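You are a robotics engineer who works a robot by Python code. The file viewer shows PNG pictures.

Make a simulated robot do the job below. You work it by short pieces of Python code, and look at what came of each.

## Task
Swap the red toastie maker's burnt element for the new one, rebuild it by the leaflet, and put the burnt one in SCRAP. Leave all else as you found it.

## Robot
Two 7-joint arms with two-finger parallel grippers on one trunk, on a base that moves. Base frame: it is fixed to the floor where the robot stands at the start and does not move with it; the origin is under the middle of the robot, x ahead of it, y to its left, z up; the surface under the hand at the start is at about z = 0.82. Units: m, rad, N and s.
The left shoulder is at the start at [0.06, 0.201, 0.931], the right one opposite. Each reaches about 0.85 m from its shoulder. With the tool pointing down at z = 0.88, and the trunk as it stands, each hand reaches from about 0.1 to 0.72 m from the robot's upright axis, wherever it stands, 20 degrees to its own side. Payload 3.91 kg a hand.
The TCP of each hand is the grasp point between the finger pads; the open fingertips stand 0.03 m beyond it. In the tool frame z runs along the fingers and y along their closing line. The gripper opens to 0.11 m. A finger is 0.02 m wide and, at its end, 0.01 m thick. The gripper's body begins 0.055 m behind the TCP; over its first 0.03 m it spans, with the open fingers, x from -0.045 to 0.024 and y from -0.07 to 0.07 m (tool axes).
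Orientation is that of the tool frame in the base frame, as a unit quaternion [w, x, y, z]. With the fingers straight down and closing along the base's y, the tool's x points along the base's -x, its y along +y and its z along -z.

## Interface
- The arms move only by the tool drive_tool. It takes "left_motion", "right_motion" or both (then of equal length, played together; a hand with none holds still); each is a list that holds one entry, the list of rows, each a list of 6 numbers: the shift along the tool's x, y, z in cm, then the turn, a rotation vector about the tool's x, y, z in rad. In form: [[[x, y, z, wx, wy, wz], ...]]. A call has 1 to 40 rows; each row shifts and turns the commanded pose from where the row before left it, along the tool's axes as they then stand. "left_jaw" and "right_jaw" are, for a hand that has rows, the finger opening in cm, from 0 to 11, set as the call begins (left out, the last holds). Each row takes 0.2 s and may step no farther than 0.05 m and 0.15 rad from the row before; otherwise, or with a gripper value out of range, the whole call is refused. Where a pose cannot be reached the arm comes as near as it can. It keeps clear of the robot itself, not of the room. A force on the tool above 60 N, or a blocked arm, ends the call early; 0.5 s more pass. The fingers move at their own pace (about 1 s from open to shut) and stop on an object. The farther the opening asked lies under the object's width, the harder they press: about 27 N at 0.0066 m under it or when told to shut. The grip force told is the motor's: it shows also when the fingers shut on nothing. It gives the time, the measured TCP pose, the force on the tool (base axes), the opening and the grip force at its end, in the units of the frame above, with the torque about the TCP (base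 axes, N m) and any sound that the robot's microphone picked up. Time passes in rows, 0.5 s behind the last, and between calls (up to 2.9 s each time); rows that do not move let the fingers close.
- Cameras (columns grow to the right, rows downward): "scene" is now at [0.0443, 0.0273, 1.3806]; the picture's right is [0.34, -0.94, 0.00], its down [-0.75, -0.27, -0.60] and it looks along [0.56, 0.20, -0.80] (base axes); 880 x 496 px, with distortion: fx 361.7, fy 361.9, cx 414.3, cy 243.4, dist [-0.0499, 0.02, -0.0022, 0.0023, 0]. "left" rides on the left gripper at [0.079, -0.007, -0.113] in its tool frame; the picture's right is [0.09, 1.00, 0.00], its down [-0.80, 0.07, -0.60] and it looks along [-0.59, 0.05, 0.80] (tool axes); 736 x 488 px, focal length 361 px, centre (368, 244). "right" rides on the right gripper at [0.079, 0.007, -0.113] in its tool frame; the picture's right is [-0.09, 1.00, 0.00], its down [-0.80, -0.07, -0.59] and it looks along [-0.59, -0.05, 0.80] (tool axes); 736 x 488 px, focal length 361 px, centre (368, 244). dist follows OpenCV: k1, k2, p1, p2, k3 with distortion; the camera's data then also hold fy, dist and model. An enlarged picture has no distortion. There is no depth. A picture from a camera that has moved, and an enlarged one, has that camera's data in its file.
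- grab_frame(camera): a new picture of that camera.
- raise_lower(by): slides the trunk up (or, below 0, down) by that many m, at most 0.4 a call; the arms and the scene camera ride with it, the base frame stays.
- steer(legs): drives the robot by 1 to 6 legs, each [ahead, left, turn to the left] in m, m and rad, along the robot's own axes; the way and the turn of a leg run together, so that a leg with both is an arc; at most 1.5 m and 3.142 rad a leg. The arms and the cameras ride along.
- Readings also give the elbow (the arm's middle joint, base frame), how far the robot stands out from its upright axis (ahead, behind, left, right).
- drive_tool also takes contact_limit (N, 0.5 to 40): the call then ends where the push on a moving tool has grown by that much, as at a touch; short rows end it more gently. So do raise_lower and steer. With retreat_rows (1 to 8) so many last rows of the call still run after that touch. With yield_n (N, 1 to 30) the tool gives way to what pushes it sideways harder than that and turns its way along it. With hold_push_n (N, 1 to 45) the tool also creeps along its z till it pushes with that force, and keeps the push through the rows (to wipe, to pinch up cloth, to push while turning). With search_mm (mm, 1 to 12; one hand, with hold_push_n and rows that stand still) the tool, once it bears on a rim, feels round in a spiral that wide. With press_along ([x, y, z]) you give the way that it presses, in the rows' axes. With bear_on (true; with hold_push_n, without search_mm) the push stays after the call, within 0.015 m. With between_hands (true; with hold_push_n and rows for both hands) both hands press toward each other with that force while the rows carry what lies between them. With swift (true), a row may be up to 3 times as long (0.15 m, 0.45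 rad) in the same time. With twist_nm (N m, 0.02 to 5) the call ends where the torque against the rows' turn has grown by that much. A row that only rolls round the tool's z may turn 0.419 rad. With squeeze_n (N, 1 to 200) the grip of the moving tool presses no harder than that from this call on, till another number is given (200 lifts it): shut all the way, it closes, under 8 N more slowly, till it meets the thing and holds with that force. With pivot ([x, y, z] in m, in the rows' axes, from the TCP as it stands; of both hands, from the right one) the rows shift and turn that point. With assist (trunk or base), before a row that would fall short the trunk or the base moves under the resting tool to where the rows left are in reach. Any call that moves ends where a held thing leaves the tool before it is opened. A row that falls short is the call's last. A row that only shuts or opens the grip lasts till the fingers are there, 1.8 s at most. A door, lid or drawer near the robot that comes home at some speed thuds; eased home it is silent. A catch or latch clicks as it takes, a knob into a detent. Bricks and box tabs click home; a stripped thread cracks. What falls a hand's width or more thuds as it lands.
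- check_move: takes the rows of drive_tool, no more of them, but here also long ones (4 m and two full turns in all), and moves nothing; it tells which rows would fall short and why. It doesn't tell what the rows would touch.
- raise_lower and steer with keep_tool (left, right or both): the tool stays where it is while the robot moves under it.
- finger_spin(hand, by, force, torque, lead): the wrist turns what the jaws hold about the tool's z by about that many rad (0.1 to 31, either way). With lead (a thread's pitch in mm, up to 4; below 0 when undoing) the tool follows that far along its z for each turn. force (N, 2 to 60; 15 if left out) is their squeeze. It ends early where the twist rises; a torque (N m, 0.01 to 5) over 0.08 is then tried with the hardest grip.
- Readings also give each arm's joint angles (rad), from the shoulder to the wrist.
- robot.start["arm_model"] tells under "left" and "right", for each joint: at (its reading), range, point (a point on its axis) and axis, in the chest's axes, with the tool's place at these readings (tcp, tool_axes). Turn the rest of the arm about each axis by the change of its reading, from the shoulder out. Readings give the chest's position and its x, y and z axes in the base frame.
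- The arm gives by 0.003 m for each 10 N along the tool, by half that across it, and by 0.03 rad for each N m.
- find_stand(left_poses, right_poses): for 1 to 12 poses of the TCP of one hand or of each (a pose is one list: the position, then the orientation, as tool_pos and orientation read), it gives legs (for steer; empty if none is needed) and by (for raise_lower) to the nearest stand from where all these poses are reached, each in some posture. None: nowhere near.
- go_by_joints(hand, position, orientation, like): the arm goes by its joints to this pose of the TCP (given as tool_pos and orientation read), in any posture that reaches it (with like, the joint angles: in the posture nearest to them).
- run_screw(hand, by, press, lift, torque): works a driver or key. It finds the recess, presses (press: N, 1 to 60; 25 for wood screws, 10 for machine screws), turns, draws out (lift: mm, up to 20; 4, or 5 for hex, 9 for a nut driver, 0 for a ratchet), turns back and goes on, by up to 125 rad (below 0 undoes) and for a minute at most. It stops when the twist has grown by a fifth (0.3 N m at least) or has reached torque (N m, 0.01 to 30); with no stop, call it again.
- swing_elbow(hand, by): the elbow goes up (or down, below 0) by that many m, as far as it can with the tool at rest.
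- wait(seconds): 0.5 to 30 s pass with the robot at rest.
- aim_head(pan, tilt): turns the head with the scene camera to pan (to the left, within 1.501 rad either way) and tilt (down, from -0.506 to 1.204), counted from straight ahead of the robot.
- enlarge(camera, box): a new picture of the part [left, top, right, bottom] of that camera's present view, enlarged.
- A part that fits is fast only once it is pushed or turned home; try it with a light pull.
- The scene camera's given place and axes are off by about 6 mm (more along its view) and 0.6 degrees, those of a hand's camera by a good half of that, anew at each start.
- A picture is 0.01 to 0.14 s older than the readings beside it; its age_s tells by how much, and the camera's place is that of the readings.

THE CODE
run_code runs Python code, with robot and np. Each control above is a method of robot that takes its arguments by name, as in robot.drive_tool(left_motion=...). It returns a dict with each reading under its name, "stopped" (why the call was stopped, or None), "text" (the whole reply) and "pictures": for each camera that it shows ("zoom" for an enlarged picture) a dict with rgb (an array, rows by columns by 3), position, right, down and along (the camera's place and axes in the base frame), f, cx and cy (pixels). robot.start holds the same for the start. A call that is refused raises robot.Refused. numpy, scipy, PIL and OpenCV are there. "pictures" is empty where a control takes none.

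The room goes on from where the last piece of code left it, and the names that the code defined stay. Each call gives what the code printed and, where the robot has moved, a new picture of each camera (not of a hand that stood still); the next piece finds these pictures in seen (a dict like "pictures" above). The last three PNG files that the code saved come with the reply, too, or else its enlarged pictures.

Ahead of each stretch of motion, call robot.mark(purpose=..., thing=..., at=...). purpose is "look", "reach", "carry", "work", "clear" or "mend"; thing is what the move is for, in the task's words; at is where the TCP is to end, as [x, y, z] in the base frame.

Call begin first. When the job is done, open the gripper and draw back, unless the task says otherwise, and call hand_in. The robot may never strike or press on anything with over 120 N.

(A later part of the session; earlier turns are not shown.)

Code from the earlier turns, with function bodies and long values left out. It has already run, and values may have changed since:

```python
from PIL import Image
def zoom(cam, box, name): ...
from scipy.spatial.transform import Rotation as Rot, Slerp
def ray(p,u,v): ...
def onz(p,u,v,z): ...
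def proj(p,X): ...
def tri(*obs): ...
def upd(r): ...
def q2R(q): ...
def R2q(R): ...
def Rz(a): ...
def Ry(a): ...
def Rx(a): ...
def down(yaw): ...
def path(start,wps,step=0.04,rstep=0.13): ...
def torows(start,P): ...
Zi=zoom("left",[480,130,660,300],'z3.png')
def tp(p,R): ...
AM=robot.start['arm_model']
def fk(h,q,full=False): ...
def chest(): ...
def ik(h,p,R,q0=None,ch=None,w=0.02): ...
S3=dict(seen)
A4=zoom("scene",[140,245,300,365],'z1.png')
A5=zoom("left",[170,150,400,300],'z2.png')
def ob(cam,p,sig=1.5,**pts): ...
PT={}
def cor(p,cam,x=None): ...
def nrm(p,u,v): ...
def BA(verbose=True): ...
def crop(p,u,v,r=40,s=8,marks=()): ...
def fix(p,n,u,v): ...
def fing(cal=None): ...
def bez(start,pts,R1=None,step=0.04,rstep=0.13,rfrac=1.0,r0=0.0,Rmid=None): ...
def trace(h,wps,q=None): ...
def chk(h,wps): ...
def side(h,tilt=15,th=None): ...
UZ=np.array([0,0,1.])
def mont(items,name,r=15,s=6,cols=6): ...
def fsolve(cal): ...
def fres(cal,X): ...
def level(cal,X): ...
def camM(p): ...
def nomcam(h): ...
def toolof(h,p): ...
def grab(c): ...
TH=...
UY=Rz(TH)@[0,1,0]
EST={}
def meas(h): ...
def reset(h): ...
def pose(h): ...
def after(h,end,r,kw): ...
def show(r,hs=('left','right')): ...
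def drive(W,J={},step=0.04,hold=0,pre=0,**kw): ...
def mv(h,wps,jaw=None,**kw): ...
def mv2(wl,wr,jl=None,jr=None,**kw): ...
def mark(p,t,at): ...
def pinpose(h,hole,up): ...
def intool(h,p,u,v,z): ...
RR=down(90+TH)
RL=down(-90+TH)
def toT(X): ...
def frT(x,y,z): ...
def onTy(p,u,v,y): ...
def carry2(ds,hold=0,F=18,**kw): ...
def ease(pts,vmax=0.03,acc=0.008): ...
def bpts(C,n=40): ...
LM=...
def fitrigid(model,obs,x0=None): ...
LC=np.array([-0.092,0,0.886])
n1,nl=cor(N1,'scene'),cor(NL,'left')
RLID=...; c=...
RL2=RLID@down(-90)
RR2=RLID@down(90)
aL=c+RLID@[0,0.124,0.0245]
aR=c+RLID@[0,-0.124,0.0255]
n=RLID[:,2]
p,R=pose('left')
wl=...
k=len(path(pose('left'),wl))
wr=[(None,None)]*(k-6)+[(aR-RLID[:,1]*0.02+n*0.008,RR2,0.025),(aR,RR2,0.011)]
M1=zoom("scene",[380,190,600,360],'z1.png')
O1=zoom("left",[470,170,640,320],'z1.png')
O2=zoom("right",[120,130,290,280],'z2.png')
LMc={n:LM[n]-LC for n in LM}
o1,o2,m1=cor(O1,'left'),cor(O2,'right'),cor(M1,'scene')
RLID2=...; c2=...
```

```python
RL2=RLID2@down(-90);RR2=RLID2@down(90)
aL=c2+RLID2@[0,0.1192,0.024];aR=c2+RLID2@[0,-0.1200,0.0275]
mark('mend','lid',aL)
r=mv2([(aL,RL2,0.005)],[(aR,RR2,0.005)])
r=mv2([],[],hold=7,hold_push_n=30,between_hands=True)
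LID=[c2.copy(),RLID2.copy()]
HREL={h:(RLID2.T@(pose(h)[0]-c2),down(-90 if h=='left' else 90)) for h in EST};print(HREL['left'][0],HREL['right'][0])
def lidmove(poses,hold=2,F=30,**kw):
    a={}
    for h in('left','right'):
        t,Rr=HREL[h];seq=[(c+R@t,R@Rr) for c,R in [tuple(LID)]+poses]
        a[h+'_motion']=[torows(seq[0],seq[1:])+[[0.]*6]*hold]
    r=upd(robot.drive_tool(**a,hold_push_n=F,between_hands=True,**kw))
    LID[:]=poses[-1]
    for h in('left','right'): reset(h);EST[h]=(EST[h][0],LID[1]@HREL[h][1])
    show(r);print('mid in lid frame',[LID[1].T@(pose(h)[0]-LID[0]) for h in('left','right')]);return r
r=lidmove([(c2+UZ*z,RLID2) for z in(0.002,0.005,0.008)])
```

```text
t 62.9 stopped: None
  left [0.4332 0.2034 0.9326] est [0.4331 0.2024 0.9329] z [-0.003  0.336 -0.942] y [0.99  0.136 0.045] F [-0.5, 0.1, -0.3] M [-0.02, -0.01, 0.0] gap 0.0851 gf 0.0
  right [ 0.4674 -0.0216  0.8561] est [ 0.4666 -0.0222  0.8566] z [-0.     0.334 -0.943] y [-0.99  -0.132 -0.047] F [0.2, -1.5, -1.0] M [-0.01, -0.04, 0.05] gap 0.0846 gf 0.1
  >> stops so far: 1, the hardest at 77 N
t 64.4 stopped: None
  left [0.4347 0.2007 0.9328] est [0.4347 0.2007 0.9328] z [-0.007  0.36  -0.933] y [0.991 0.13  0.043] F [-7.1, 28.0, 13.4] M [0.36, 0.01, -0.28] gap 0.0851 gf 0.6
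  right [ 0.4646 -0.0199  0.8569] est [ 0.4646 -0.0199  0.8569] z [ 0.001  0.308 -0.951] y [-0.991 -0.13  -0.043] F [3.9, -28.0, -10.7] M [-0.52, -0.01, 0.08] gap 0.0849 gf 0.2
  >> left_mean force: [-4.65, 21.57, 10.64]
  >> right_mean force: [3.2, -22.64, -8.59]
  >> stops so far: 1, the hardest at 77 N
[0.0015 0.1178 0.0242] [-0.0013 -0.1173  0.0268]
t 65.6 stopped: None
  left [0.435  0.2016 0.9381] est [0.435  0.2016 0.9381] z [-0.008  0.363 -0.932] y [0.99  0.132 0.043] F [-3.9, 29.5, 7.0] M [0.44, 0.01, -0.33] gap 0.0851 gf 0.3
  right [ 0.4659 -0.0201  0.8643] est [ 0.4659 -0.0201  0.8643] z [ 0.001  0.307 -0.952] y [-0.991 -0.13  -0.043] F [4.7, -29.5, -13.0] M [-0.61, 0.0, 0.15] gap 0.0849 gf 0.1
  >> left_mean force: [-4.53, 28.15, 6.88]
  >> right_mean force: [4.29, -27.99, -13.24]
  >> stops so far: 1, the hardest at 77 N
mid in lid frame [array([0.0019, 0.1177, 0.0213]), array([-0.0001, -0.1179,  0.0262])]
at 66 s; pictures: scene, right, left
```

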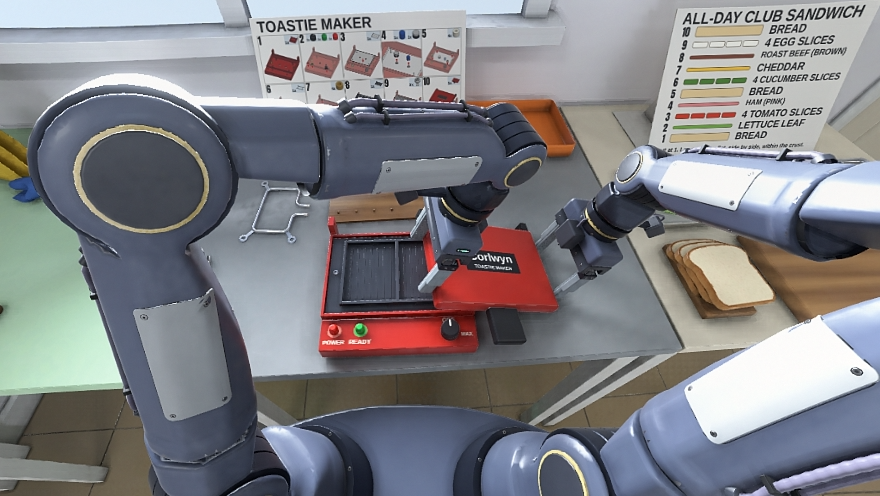

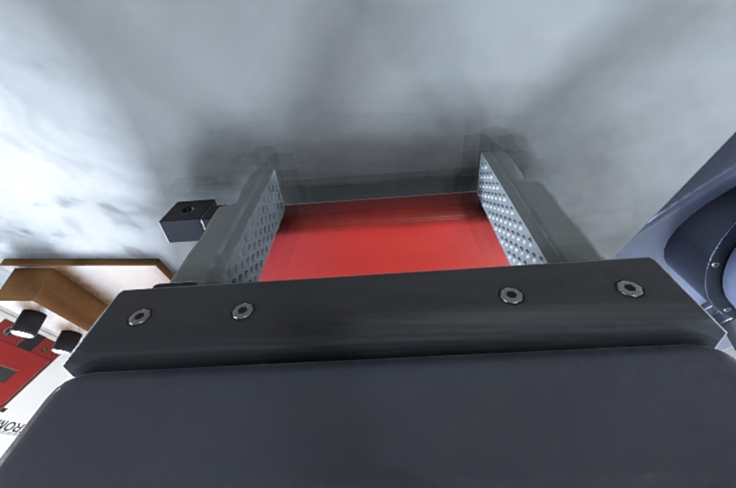

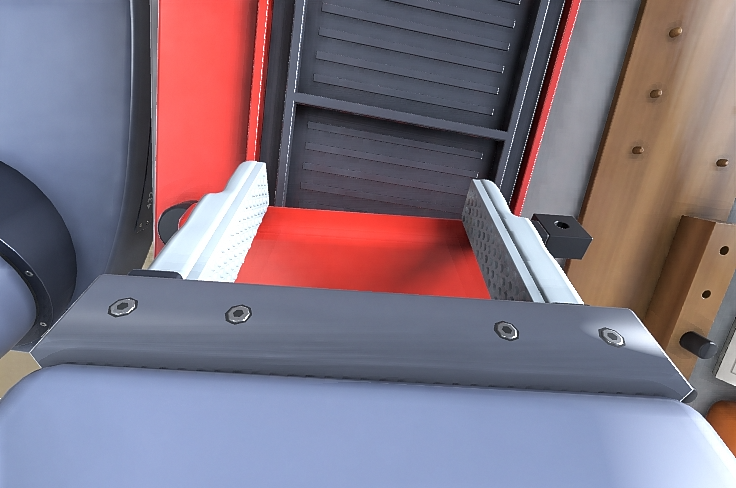

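```python
c0=LID[0].copy()
P=ease(bpts([c0,c0+[0,-0.09,0],c0+[0.026,-0.148,0]]),vmax=0.007,acc=0.002)[1:];print(len(P))
mark('mend','lid',pose('right')[0]+[0.026,-0.148,0])
r=lidmove([(p,RLID2) for p in P])
```

```text
25
t 71.2 stopped: None
  left [0.4614 0.0509 0.9375] est [0.4614 0.0509 0.9375] z [-0.008  0.36  -0.933] y [0.991 0.127 0.041] F [-5.3, 27.7, 6.6] M [0.38, 0.08, -0.4] gap 0.0851 gf 0.3
  right [ 0.4907 -0.1698  0.8643] est [ 0.4907 -0.1698  0.8643] z [ 0.002  0.303 -0.953] y [-0.991 -0.126 -0.042] F [4.8, -28.1, -12.7] M [-0.6, 0.02, 0.04] gap 0.0849 gf 0.3
  >> left_mean force: [-4.88, 27.51, 6.48]
  >> right_mean force: [5.38, -27.46, -13.34]
  >> stops so far: 1, the hardest at 77 N
mid in lid frame [array([0.0019, 0.115 , 0.0217]), array([-0.0015, -0.1193,  0.0269])]
at 71 s; pictures: scene, right, left
```

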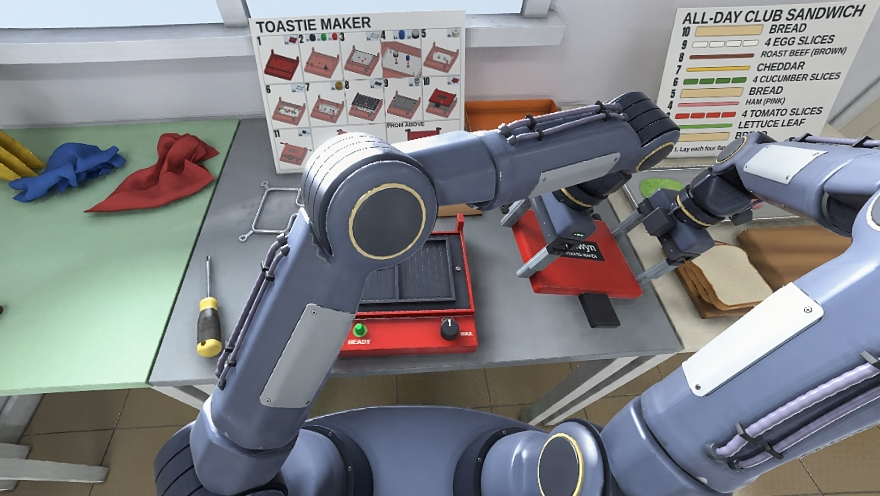

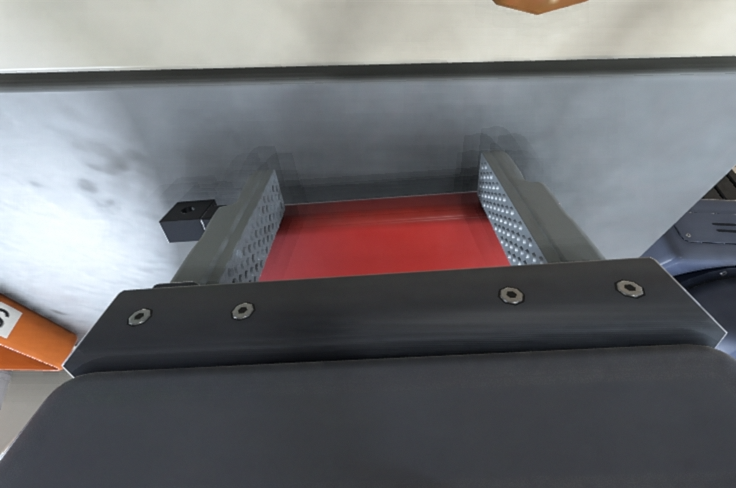

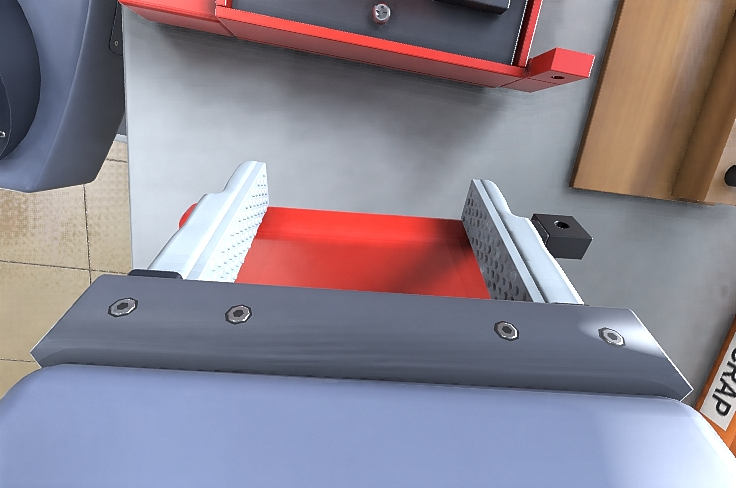

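```python
Rend=Rz(TH)@Ry(-2.0);c0,R0=LID[0].copy(),LID[1].copy()
e=np.array([0,-0.108,-0.011]);E0=c0+R0@e;E1=np.array([E0[0]-0.010,E0[1]-0.001,0.8295]);print(E0)
sl=Slerp([0,1],Rot.from_matrix([R0,Rend]));ss=ease([[0,0,0],[0.085,0,0]],0.007,0.002)[1:,0]/0.085
PS=[]
for s_ in ss:
    R=sl(s_).as_matrix();PS.append((E0+(E1-E0)*s_-R@e,R))
print(PS[-1][0],len(PS))
mark('mend','lid',PS[-1][0]+Rend@HREL['right'][0])
r=lidmove(PS)
```

```text
[ 0.4905 -0.1464  0.8325]
[ 0.4759 -0.0395  0.8405] 16
t 75.0 stopped: None
  left [0.4724 0.0777 0.8656] est [0.4724 0.0777 0.8656] z [ 0.025  0.025 -0.999] y [0.999 0.034 0.026] F [-4.0, 28.0, 14.7] M [0.12, 0.19, -0.39] gap 0.0853 gf 0.2
  right [ 0.4781 -0.1586  0.8722] est [ 0.4781 -0.1586  0.8722] z [ 0.025 -0.027 -0.999] y [-0.999 -0.033 -0.024] F [3.7, -30.9, 4.1] M [-0.5, 0.51, -0.01] gap 0.085 gf 0.4
  >> left_mean force: [-4.02, 27.98, 14.8]
  >> right_mean force: [4.33, -30.63, 3.76]
  >> stops so far: 1, the hardest at 77 N
mid in lid frame [array([0.002 , 0.1172, 0.0251]), array([-0.0014, -0.1191,  0.0317])]
at 75 s; pictures: scene, right, left
```

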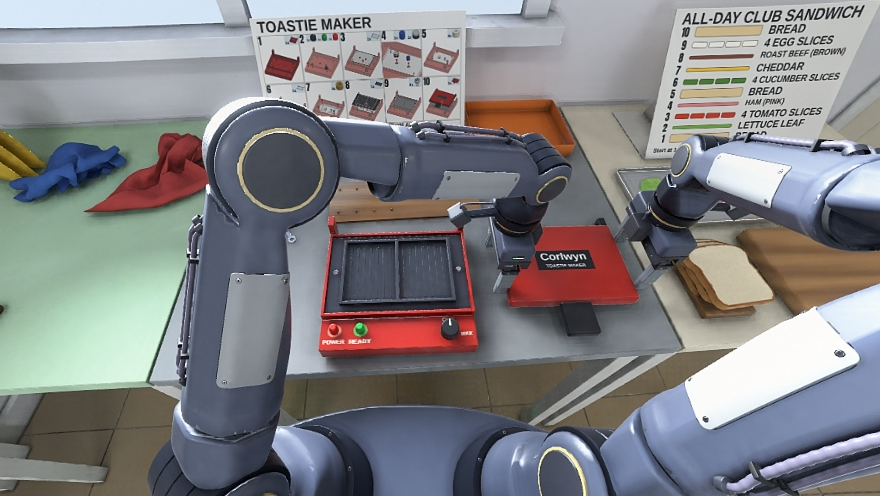

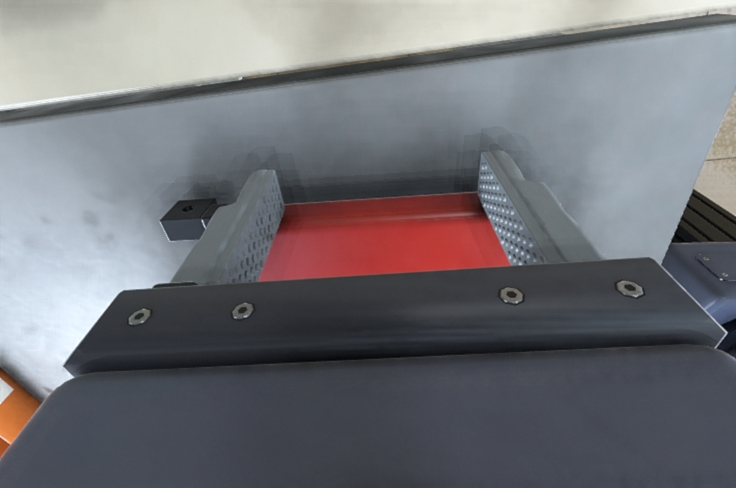

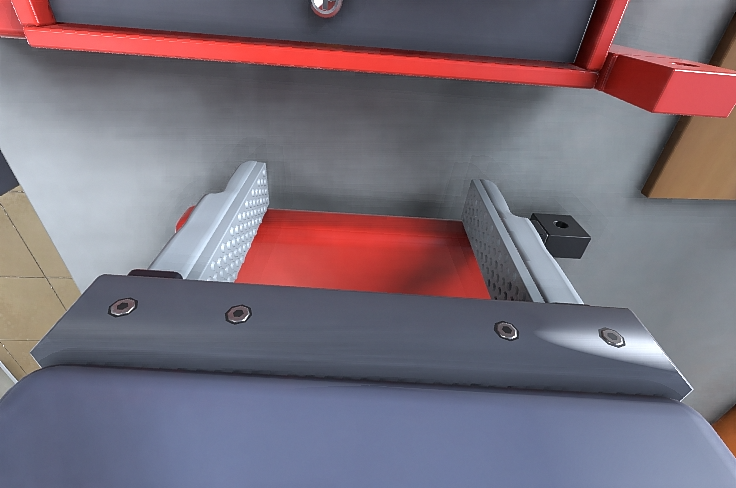

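```python
pl,Rl=pose('left');pr,Rr=pose('right');LIDPARK=(pl.copy(),pr.copy())
mark('clear','lid',pr-UY*0.014+UZ*0.06)
r=mv2([(pl+UY*0.008+UZ*0.002,Rl,0.005),(pl+UY*0.012+UZ*0.03,RL,0.03),(pl+UY*0.02+UZ*0.07,RL)],[(pr-UY*0.008+UZ*0.002,Rr,0.005),(pr-UY*0.012+UZ*0.03,RR,0.03),(pr-UY*0.014+UZ*0.07,RR)])
Q1=zoom("scene",[305,205,495,365],'z1.png');Q2=zoom("scene",[470,200,680,360],'z2.png');Q3=zoom("scene",[140,245,300,365],'z3.png')
```

```text
!! far from plan [ 0.0001 -0.0109 -0.0047]
  !! far from plan [0.002  0.0119 0.    ]
t 76.5 stopped: None
  left [0.4718 0.0867 0.9309] est [0.4718 0.0867 0.9309] z [-0.002 -0.003 -1.   ] y [ 0.999  0.035 -0.002] F [0.0, -0.6, 0.4] M [0.01, 0.0, -0.04] gap 0.0853 gf 0.1
  right [ 0.4806 -0.1607  0.9422] est [ 0.4806 -0.1607  0.9422] z [-0.003 -0.002 -1.   ] y [-0.999 -0.043  0.003] F [-0.8, -0.2, 0.4] M [0.03, -0.02, 0.02] gap 0.0848 gf 0.0
  >> stops so far: 1, the hardest at 77 N
at 76 s; pictures: scene, right, left, z1.png, z2.png, z3.png
```

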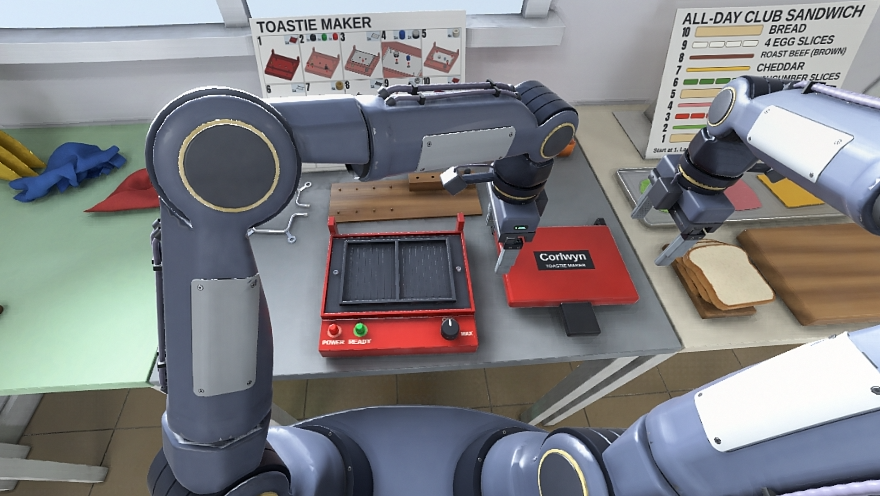

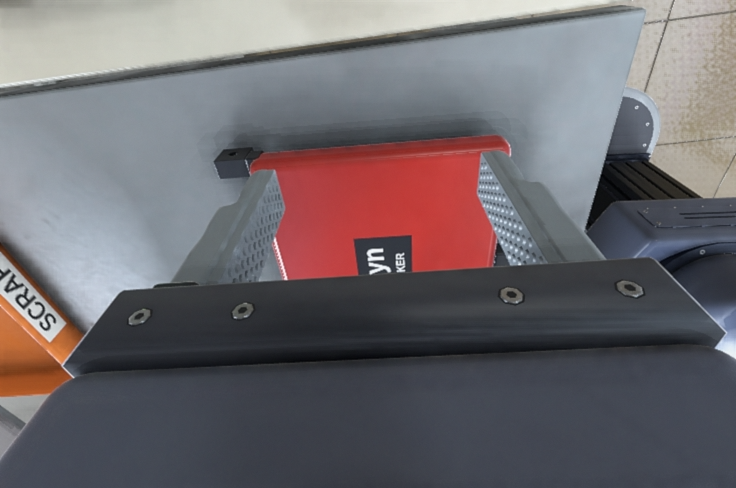

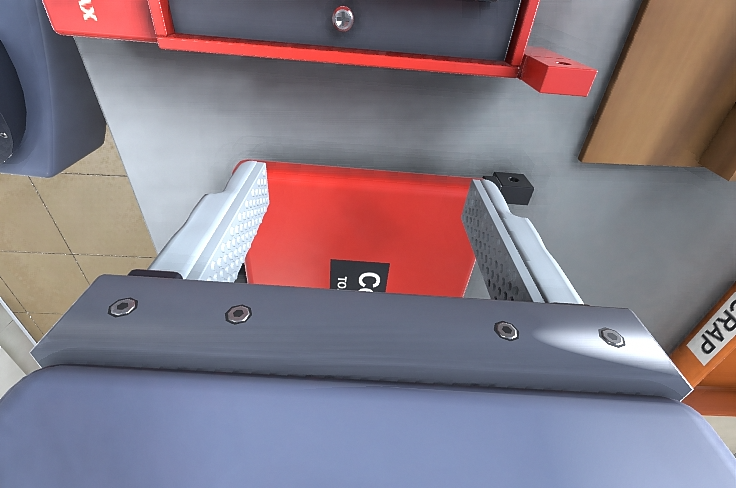

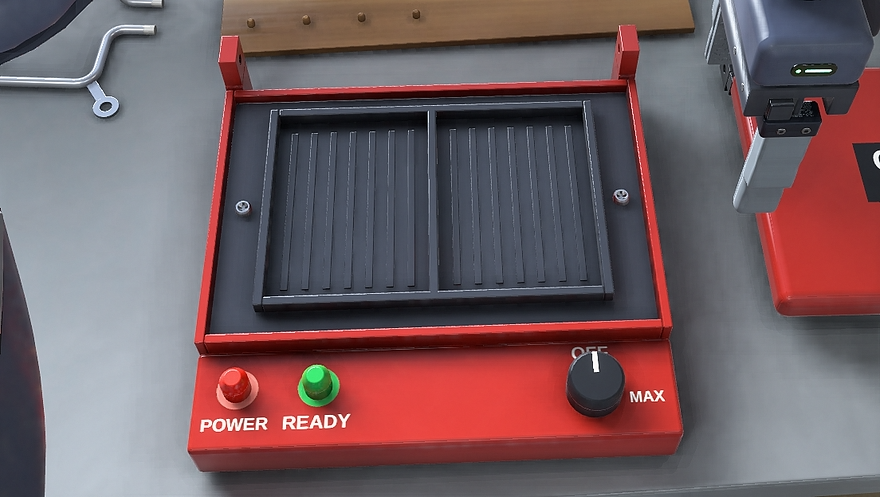

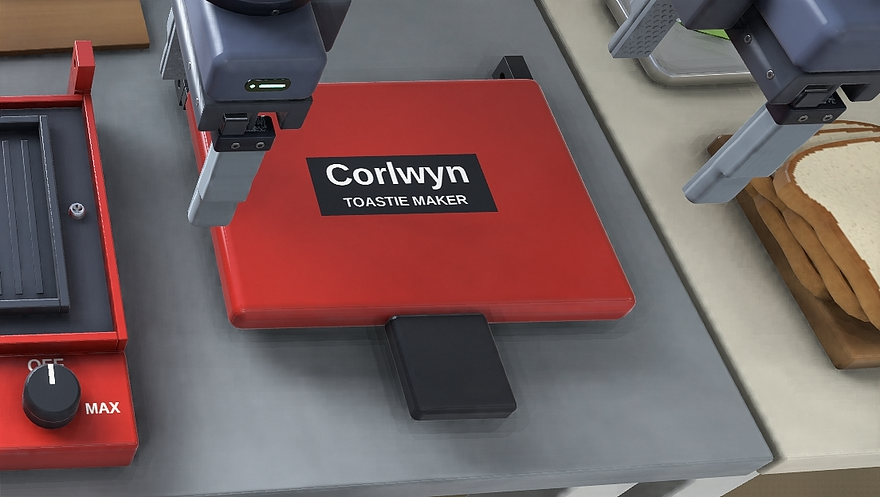

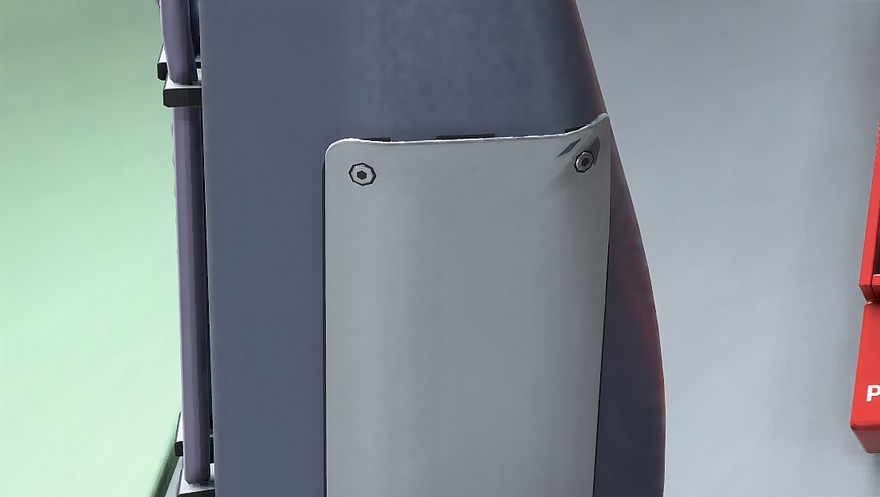

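```python
a4=cor(A4,'scene');sl3=cor(S3['left'],'left');zi=cor(Zi,'left')
print('neck',tri((a4,402,211),(sl3,316,161)))
print('tip',PT['dtip'])
for z in(0.838,):
    for nm,uv in dict(buttL=(351,420),buttR=(455,412),butt=(402,456),midL=(353,330),midR=(453,330),neckL=(364,243),neckR=(440,240),waistL=(366,266),waistR=(439,262)).items():print(nm,onz(a4,*uv,z))
    for nm,uv in dict(bL=(234,24),bR=(288,18),mL=(259,86),mR=(309,80),nL=(295,150),nR=(329,143),end=(259,1)).items():print(nm,onz(sl3,*uv,z))
print('table edge',onz(cor(S3['scene'],'scene'),152,381,.822),onz(cor(S3['scene'],'scene'),680,347,.822))
Image.fromarray(S3['left']['rgb'][0:270,200:400]).resize((600,810),Image.BICUBIC).save('z1.png')
dz=np.array([np.cos(np.radians(20)),np.sin(np.radians(20)),-0.05]);dz/=np.linalg.norm(dz)
rng=np.random.default_rng(0)
for nm,xs in(('cam up',1),('cam down',-1)):
    y=np.cross(dz,UZ*xs);y/=np.linalg.norm(y);Rd=np.array([np.cross(y,dz),y,dz]).T
    for bx,bz in((0.08,1.14),(0.0,1.1),(-0.1,1.0),(-0.2,0.93)):
        out=[]
        for k in range(12):
            rg=np.array(AM['left']['range']);q0=rng.uniform(rg[:,0],rg[:,1])*0.7
            q,e,er=ik('left',[0.325,0.543,0.84],Rd,q0,(np.array([bx,0.2225,bz]),np.eye(3)),w=0.002)
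            if e<0.001 and er<0.01:out.append((q.round(2),(fk('left',q,True)[2][3]+[bx,0.2225,bz]).round(2)))
        print(nm,bx,bz,len(out),out[:3])
```

```text
neck (array([0.4077, 0.5705, 0.8379]), [0.0011, 0.0011])
tip [0.5002 0.6069 0.828 ]
buttL [0.3204 0.5593 0.838 ]
buttR [0.3237 0.521  0.838 ]
butt [0.3068 0.5353 0.838 ]
midL [0.3565 0.5718 0.838 ]
midR [0.3567 0.5325 0.838 ]
neckL [0.3942 0.5811 0.838 ]
neckR [0.3958 0.5506 0.838 ]
waistL [0.384  0.5766 0.838 ]
waistR [0.3859 0.5477 0.838 ]
bL [0.3218 0.5211 0.838 ]
bR [0.3159 0.554  0.838 ]
mL [0.3564 0.5329 0.838 ]
mR [0.3498 0.5662 0.838 ]
nL [0.3991 0.5552 0.838 ]
nR [0.3916 0.5802 0.838 ]
end [0.3088 0.5374 0.838 ]
table edge [0.2722 0.6222 0.822 ] [ 0.3308 -0.2028  0.822 ]
cam up 0.08 1.14 4 [(array([ 1.48,  1.6 , -0.08,  2.2 ,  1.84,  1.96, -0.94]), array([0.17, 0.74, 1.01])), (array([ 1.73,  1.6 ,  0.07,  2.2 , -1.43, -1.68,  2.14]), array([0.08, 0.73, 1.02])), (array([ 1.7 ,  1.6 ,  0.05,  2.2 , -1.41, -1.72,  2.15]), array([0.1 , 0.73, 1.02]))]
cam up 0.0 1.1 9 [(array([ 1.54,  1.55,  0.3 ,  2.3 , -1.13, -1.66,  2.05]), array([0.07, 0.74, 0.99])), (array([ 1.56,  1.55,  0.31,  2.3 ,  2.  ,  1.64, -1.1 ]), array([0.06, 0.74, 0.99])), (array([ 1.89,  1.7 ,  0.5 ,  2.3 ,  1.88,  1.27, -1.24]), array([-0.05,  0.71,  0.95]))]
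cam up -0.1 1.0 12 [(array([ 0.98,  1.12,  0.44,  2.41, -0.44, -1.79,  2.31]), array([0.13, 0.71, 1.05])), (array([ 1.42,  1.44,  0.84,  2.41,  2.51,  1.49, -1.32]), array([0.01, 0.75, 0.93])), (array([ 0.8 ,  1.06,  0.27,  2.41,  2.8 ,  1.86, -0.65]), array([0.17, 0.68, 1.08]))]
cam up -0.2 0.93 8 [(array([ 0.79,  0.86,  0.6 ,  2.22, -0.05, -1.47,  2.37]), array([0.04, 0.67, 1.07])), (array([-0.48,  1.03, -0.89,  2.22,  0.25, -1.35, -2.79]), array([0.12, 0.36, 1.14])), (array([-0.42,  0.97, -0.8 ,  2.22,  0.23, -1.37, -2.88]), array([0.11, 0.38, 1.15]))]
cam down 0.08 1.14 6 [(array([ 1.76,  1.6 ,  0.08,  2.2 , -1.44, -1.65, -1.  ]), array([0.08, 0.73, 1.02])), (array([ 1.48,  1.6 , -0.08,  2.2 , -1.3 , -1.96, -0.94]), array([0.17, 0.74, 1.01])), (array([ 1.91,  1.62,  0.17,  2.2 , -1.51, -1.5 , -1.02]), array([0.03, 0.72, 1.01]))]
cam down 0.0 1.1 6 [(array([ 1.3 ,  1.49,  0.15,  2.3 , -1.02, -1.89, -0.96]), array([0.15, 0.74, 1.01])), (array([ 1.39,  1.51,  0.21,  2.3 , -1.06, -1.81, -1.01]), array([0.12, 0.74, 1.01])), (array([ 1.23,  1.48,  0.1 ,  2.3 , -0.97, -1.96, -0.91]), array([0.17, 0.73, 1.02]))]
cam down -0.1 1.0 10 [(array([-0.58,  1.7 , -1.01,  2.41,  0.58, -1.61,  0.98]), array([0.24, 0.24, 1.02])), (array([1.49, 1.53, 0.91, 2.41, 2.49, 1.42, 1.72]), array([-0.01,  0.74,  0.9 ])), (array([ 0.18,  1.08, -0.32,  2.41,  0.03, -1.95, -0.04]), array([0.25, 0.53, 1.13]))]
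cam down -0.2 0.93 10 [(array([-0.25,  0.86, -0.6 ,  2.22,  0.19, -1.41,  0.08]), array([0.11, 0.44, 1.16])), (array([ 1.05,  1.07,  0.94,  2.22, -0.14, -1.44, -1.09]), array([0.01, 0.72, 0.99])), (array([-0.23,  0.85, -0.58,  2.22,  0.19, -1.41,  0.06]), array([0.11, 0.44, 1.16]))]
at 76 s; pictures: z1.png
```

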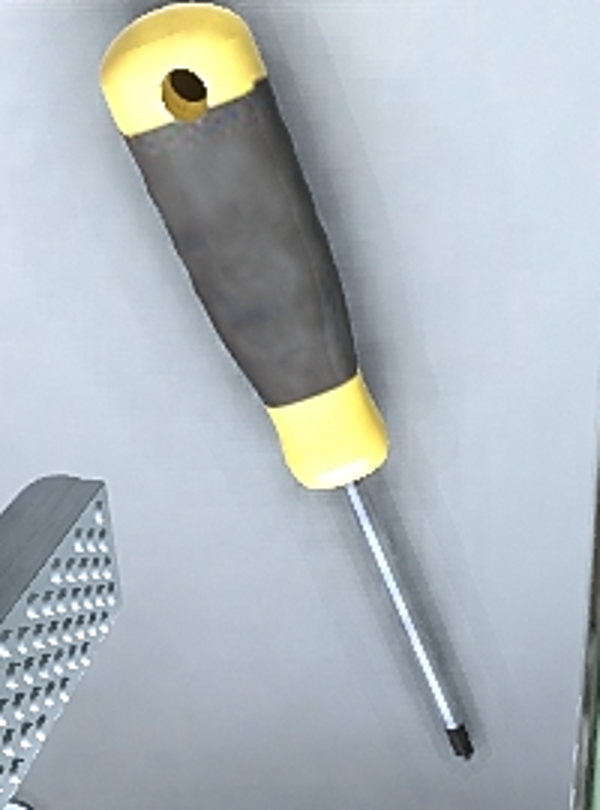

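```python
DB=np.array([0.3075,0.5352,0.839]);DT=np.array([0.5002,0.6069,0.830]);DA=(DT-DB)/np.linalg.norm(DT-DB);DYAW=np.degrees(np.arctan2(DA[1],DA[0]));print(DYAW,np.linalg.norm(DT-DB))
scL=frT(-0.090,0.102,0.864);scR=frT(-0.090,-0.102,0.864)
q1=cor(Q1,'scene');print(toT(onz(q1,243,207,.864)),toT(onz(q1,621,196,.864)),toT(onz(q1,221,36,.889)),toT(onz(q1,636,25,.889)),toT(onz(q1,188,452,.851)))
for dzt in(0,0.1):
    ch=(chest()[0]+[0,0,dzt],np.eye(3));print('trunk',dzt)
    for h,p,R in[('right',scL+UZ*0.175,down(0)),('right',scR+UZ*0.175,down(0)),('right',scL+UZ*0.21,down(0)),('left',[0.388,0.565,0.855],down(20)),('left',[0.45,0.27,1.03],side('left',45,0)),('right',[0.45,0.225,1.055],side('right',45,0)),('right',[0.45,0.17,1.11],side('right',45,0)),
                 ('left',scR+UZ*0.025,down(90)),('left',scR+UZ*0.025,down(-90)),('left',PT['h2']+UZ*0.03,down(0)),('left',PT['h2']+UZ*0.03,down(-90)),('left',PT['h1']+UZ*0.03,down(-90)),('left',[0.655,0.05,0.855],Ry(-15)@down(0))]:
        q,e,er=ik(h,p,R,[0,0.5,0,1.5,-0.3,1.3,0],ch);print('  ',h,np.round(p,3),q.round(2),e,er)
```

```text
20.409275455903238 0.20580374146258854
[-0.0913  0.1022  0.864 ] [-0.0911 -0.103   0.864 ] [0.0095 0.1199 0.889 ] [ 0.0101 -0.1202  0.889 ] [-0.2209  0.1186  0.851 ]
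trunk 0
   right [0.446 0.354 1.039] [-0.89  0.7   0.1   1.13 -0.26  1.61  1.  ] 0.0 0.0
   right [0.454 0.15  1.039] [-0.47  0.26  0.21  1.56 -0.32  1.55  0.72] 0.0 0.0
   right [0.446 0.354 1.074] [-0.91  0.71  0.09  1.   -0.25  1.73  0.99] 0.0 0.0
   left [0.388 0.565 0.855] [ 0.17 -0.   -0.17  2.14 -0.42  0.92  0.24] 0.0 0.0
   left [0.45 0.27 1.03] [-0.19  0.09  0.1   1.84  0.46  1.12  1.68] 0.0 0.0
   right [0.45  0.225 1.055] [-0.32  0.14  0.14  1.76  0.42  1.08  1.86] 0.0 0.0
   right [0.45 0.17 1.11] [-0.22  0.06  0.15  1.62  0.41  1.32  1.86] 0.0 0.0
   left [0.454 0.15  0.889] [-1.05  0.7  -0.38  1.63 -0.02  1.09  2.31] 0.0 0.0
   left [0.454 0.15  0.889] [-0.51  0.7   0.4   1.63 -0.52  1.19 -0.44] 0.0 0.0
   left [0.684 0.185 0.882] [-0.48  1.14 -0.02  0.67 -0.3   1.49  0.52] 0.0 0.0
   left [0.684 0.185 0.882] [-0.41  1.15  0.19  0.67 -0.48  1.52 -0.99] 0.0001 0.0
   left [0.682 0.217 0.882] [-0.35  1.07  0.21  0.79 -0.5   1.47 -1.01] 0.0 0.0
   left [0.655 0.05  0.855] [-0.73  1.24 -0.08  0.75 -0.38  1.21  0.81] 0.0 0.0
trunk 0.1
   right [0.446 0.354 1.039] [-0.85  0.74  0.08  1.39 -0.27  1.31  1.03] 0.0 0.0
   right [0.454 0.15  1.039] [-0.43  0.32  0.15  1.82 -0.36  1.23  0.74] 0.0 0.0
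   right [0.446 0.354 1.074] [-0.86  0.72  0.09  1.31 -0.27  1.41  1.02] 0.0 0.0
   left [0.388 0.565 0.855] [ 0.19  0.28 -0.31  2.23 -0.46  0.52  0.26] 0.0 0.0
   left [0.45 0.27 1.03] [-0.17  0.22  0.01  2.04  0.56  0.88  1.39] 0.0 0.0
   right [0.45  0.225 1.055] [-0.3   0.24  0.06  1.98  0.54  0.84  1.58] 0.0 0.0
   right [0.45 0.17 1.11] [-0.18  0.1   0.08  1.89  0.47  1.08  1.62] 0.0 0.0
   left [0.454 0.15  0.889] [-1.11  0.91 -0.53  1.74  0.21  0.82  2.12] 0.0 0.0
   left [0.454 0.15  0.889] [-0.48  0.86  0.33  1.74 -0.65  0.94 -0.35] 0.0 0.0
   left [0.684 0.185 0.882] [-0.43  1.23 -0.03  0.82 -0.3   1.26  0.54] 0.0 0.0
   left [0.684 0.185 0.882] [-0.35  1.23  0.2   0.82 -0.53  1.29 -0.95] 0.0 0.0
   left [0.682 0.217 0.882] [-0.29  1.17  0.21  0.92 -0.55  1.25 -0.96] 0.0 0.0
   left [0.655 0.05  0.855] [-0.71  1.35 -0.12  0.84 -0.38  0.99  0.85] 0.0 0.0
at 76 s; pictures: none, as the robot has not moved
```

```python
gD=DB+DA*0.086;gD[2]=0.854;RDv=down(DYAW)
wl=bez(pose('left'),[[0.46,0.15,1.02],gD+[0,-0.05,0.16],gD+UZ*0.04],RDv,rfrac=0.9)
RHo=Rx(45)@down(90);RLo=side('left',45,0)
DH=np.array([0.45,0.27,0.99])   # handle point s=0.086 at the handover
preRH=DH-RHo[:,2]*(0.048+0.085)
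wr=[(None,None)]*4+bez(pose('right'),[[0.47,-0.12,1.06],preRH+[0,-0.06,0]],RHo,step=0.03)
trace('left',wl);trace('right',wr);print(len(wl),len(wr),preRH)
mark('reach','screwdriver',gD)
r=mv2(wl,wr,jl=5.2,jr=5.4)
D1=zoom("left",[230,20,510,290],'z1.png');D2=zoom("scene",[140,245,300,365],'z2.png')
```

```text
left end q [-0.06 -0.08 -0.34  2.08 -0.41  1.08  0.26] worst 0
right end q [-0.28  0.02 -0.1   1.69  0.44  1.38 -1.46] worst 0
17 15 [0.45  0.176 1.084]
t 81.1 stopped: None
  left [0.3865 0.5656 0.8951] est [0.3873 0.5654 0.8946] z [-0.002  0.001 -1.   ] y [-0.352  0.936  0.001] F [-0.3, -0.6, 0.9] M [0.04, 0.0, 0.0] gap 0.0521 gf 0.1
  right [0.4465 0.1179 1.0826] est [0.4482 0.1169 1.0833] z [ 0.006  0.706 -0.708] y [-1.     0.006 -0.002] F [-0.4, -0.2, -0.2] M [0.04, 0.0, 0.0] gap 0.0538 gf 0.1
  >> stops so far: 1, the hardest at 77 N
at 81 s; pictures: scene, right, left, z1.png, z2.png
```

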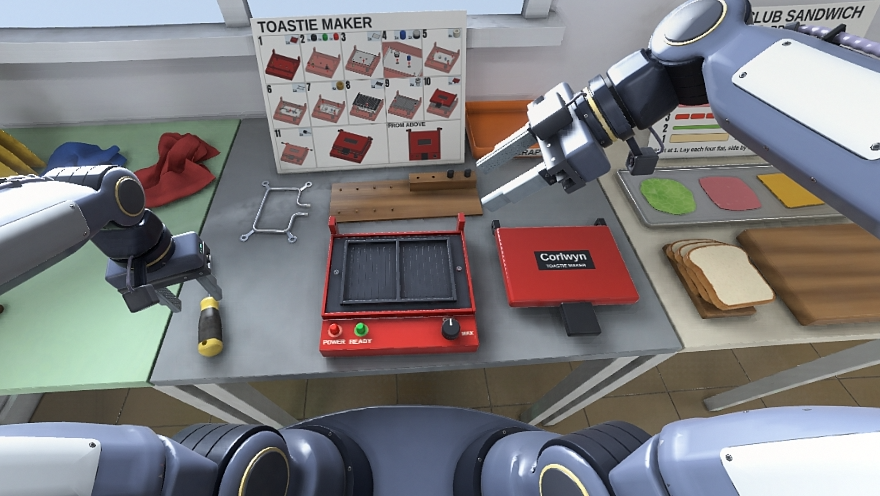

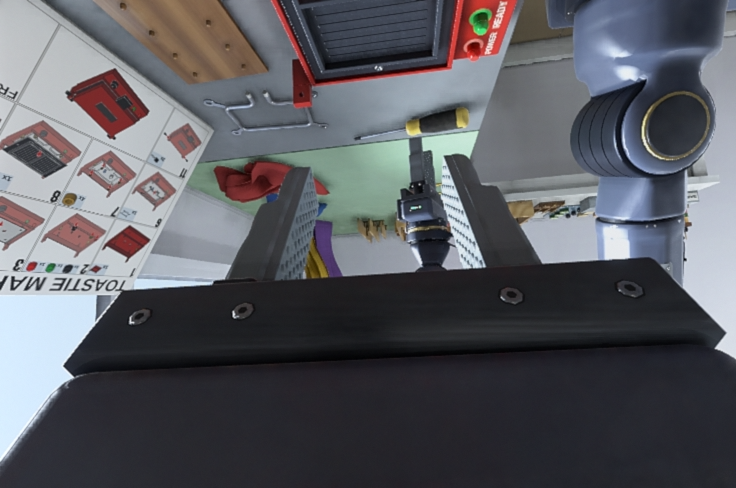

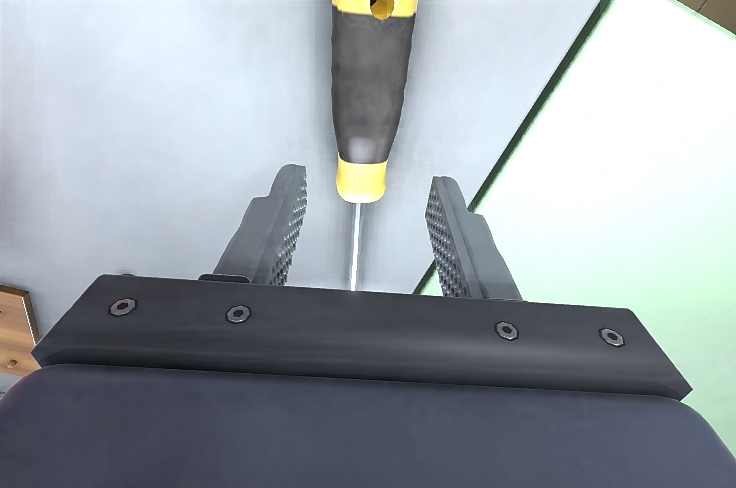

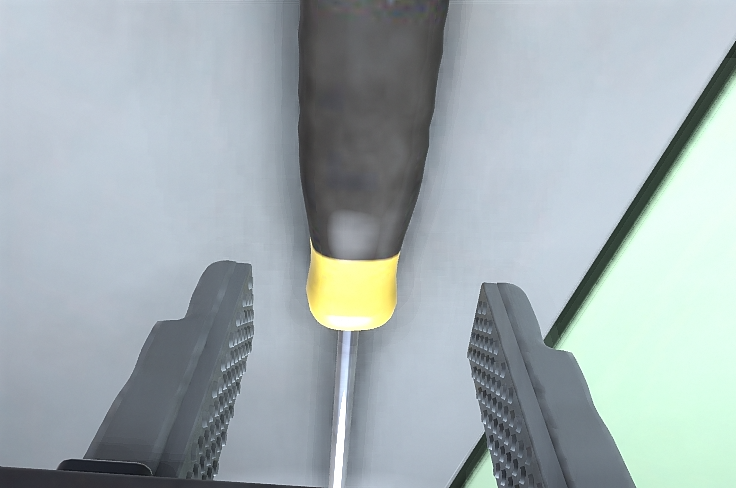

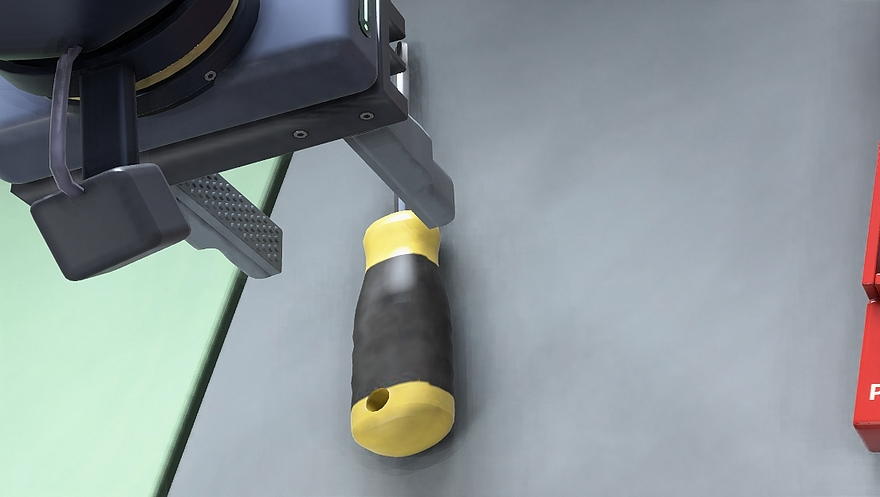

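```python
D3=zoom("right",[345,85,485,165],'z1.png')
for uv in((347,331),(307,292),(397,296),(310,245),(402,250),(299,120),(431,135),(339,480)):print(uv,intool('left',D1,*uv,0.836))
```

```text
(347, 331) (array([0.4101, 0.5703, 0.836 ]), array([-0.0233, -0.0033,  0.0589]))
(307, 292) (array([0.4033, 0.5545, 0.836 ]), array([-0.0114, -0.0157,  0.0589]))
(397, 296) (array([0.3933, 0.5785, 0.836 ]), array([-0.0104,  0.0103,  0.0589]))
(310, 245) (array([0.3898, 0.5498, 0.836 ]), array([ 0.0029, -0.0153,  0.0589]))
(402, 250) (array([0.3802, 0.5733, 0.836 ]), array([0.0037, 0.01  , 0.0589]))
(299, 120) (array([0.361 , 0.5349, 0.836 ]), array([ 0.0351, -0.0192,  0.0589]))
(431, 135) (array([0.3502, 0.5659, 0.836 ]), array([0.0344, 0.0136, 0.059 ]))
(339, 480) (array([0.4667, 0.593 , 0.836 ]), array([-0.0842, -0.002 ,  0.0588]))
at 81 s; pictures: z1.png
```

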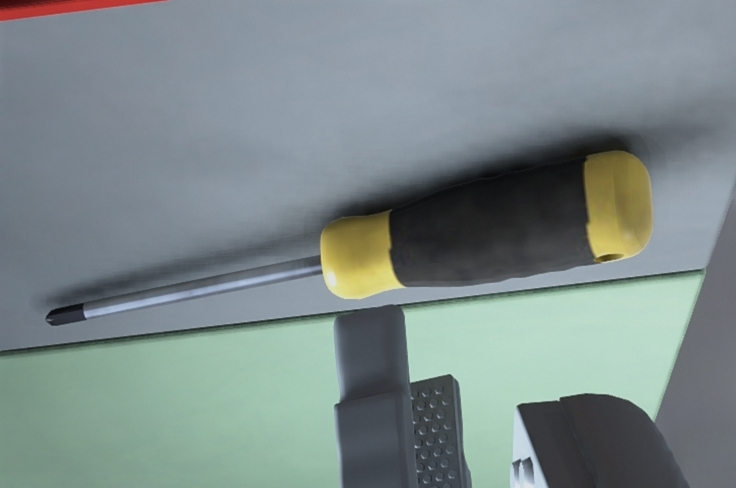

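```python
d3=cor(D3,'right');d2=cor(D2,'scene');d1=cor(D1,'left')
print('tip',tri((d3,45,321),(a4,402,42),(cor(A5,'left'),596,335)))
print('waist',tri((d3,396,249),(d1,356,247),(d2,402,264)))
print('buttring',tri((d3,620,205),(d2,403,416),(sl3,261,21)))
p,R=pose('left');t=p+R@[-0.002,-0.0028,0];t[2]=0.8545
r=mv('left',[(t+UZ*0.012,R,0.015),(t,R,0.006)],contact_limit=6)
r=mv('left',[],jaw=0,hold=1)
DRVPICK=pose('left');DL0=grab('left')
```

```text
tip (array([0.5006, 0.607 , 0.8283]), [0.0007, 0.0001, 0.0006])
waist (array([0.3845, 0.5618, 0.8367]), [0.0011, 0.0004, 0.0013])
buttring (array([0.3193, 0.538 , 0.8404]), [0.0012, 0.0018, 0.0008])
t 83.1 stopped: None
  left [0.3891 0.5651 0.8551] est [0.3898 0.564  0.8547] z [-0.003  0.001 -1.   ] y [-0.352  0.936  0.002] F [0.1, 0.6, 0.8] M [0.0, -0.02, 0.03] gap 0.0521 gf 0.1
  >> stops so far: 1, the hardest at 77 N
t 84.3 stopped: None
  left [0.3886 0.5638 0.8554] est [0.3895 0.5639 0.8549] z [ 0.001 -0.002 -1.   ] y [-0.352  0.936 -0.002] F [-0.1, -0.1, 0.4] M [-0.01, -0.02, -0.05] gap 0.0267 gf 26.9
  >> left_mean force: [0.04, -0.13, -0.2]
  >> right_mean force: [-0.01, 0.01, 0.07]
  >> stops so far: 1, the hardest at 77 N
at 84 s; pictures: scene, left
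```

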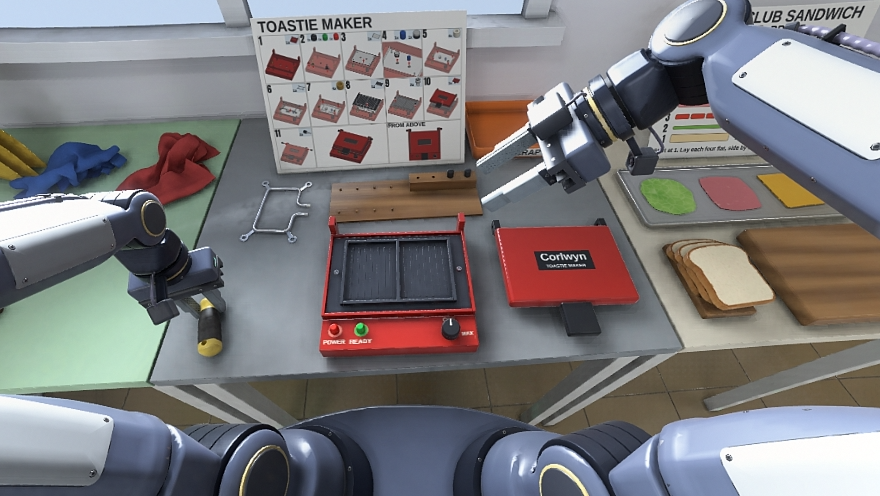

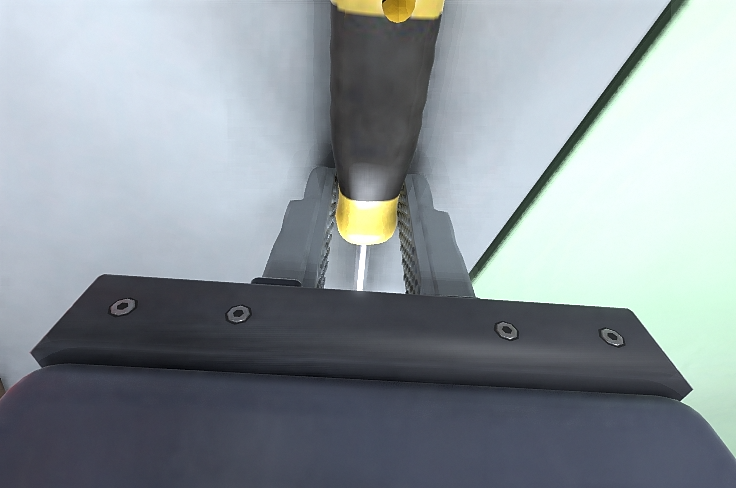

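```python
RLo=side('left',48.6,0);DH=np.array([0.45,0.27,1.0]);tL=DH-RLo[:,2]*0.0187
p,R=pose('left')
w=[(p+UZ*0.015,R,0.015)]+bez((p+UZ*0.015,R),[p+UZ*0.16,tL+[0,0.1,0.02],tL],RLo,r0=0.15)
trace('left',w)
print(min((P+Rr@[-0.12,0,0.027])[2] for P,Rr,*_ in w[4:]))
mark('carry','screwdriver',tL)
r=mv('left',w)
E1=zoom("scene",[300,170,520,330],'z1.png');E2=zoom("right",[230,20,530,280],'z2.png')
```

```text
left end q [-0.32  0.09 -0.05  1.86  0.41  1.12  1.67] worst 0
0.9144166542832289
t 88.1 stopped: None
  left [0.4486 0.2817 1.0142] est [0.4497 0.2822 1.0141] z [-0.001 -0.66  -0.751] y [-1.    -0.     0.002] F [-0.6, 0.6, -1.0] M [0.03, -0.02, 0.02] gap 0.0267 gf 27.1
  >> stops so far: 1, the hardest at 77 N
at 88 s; pictures: scene, left, z1.png, z2.png
```

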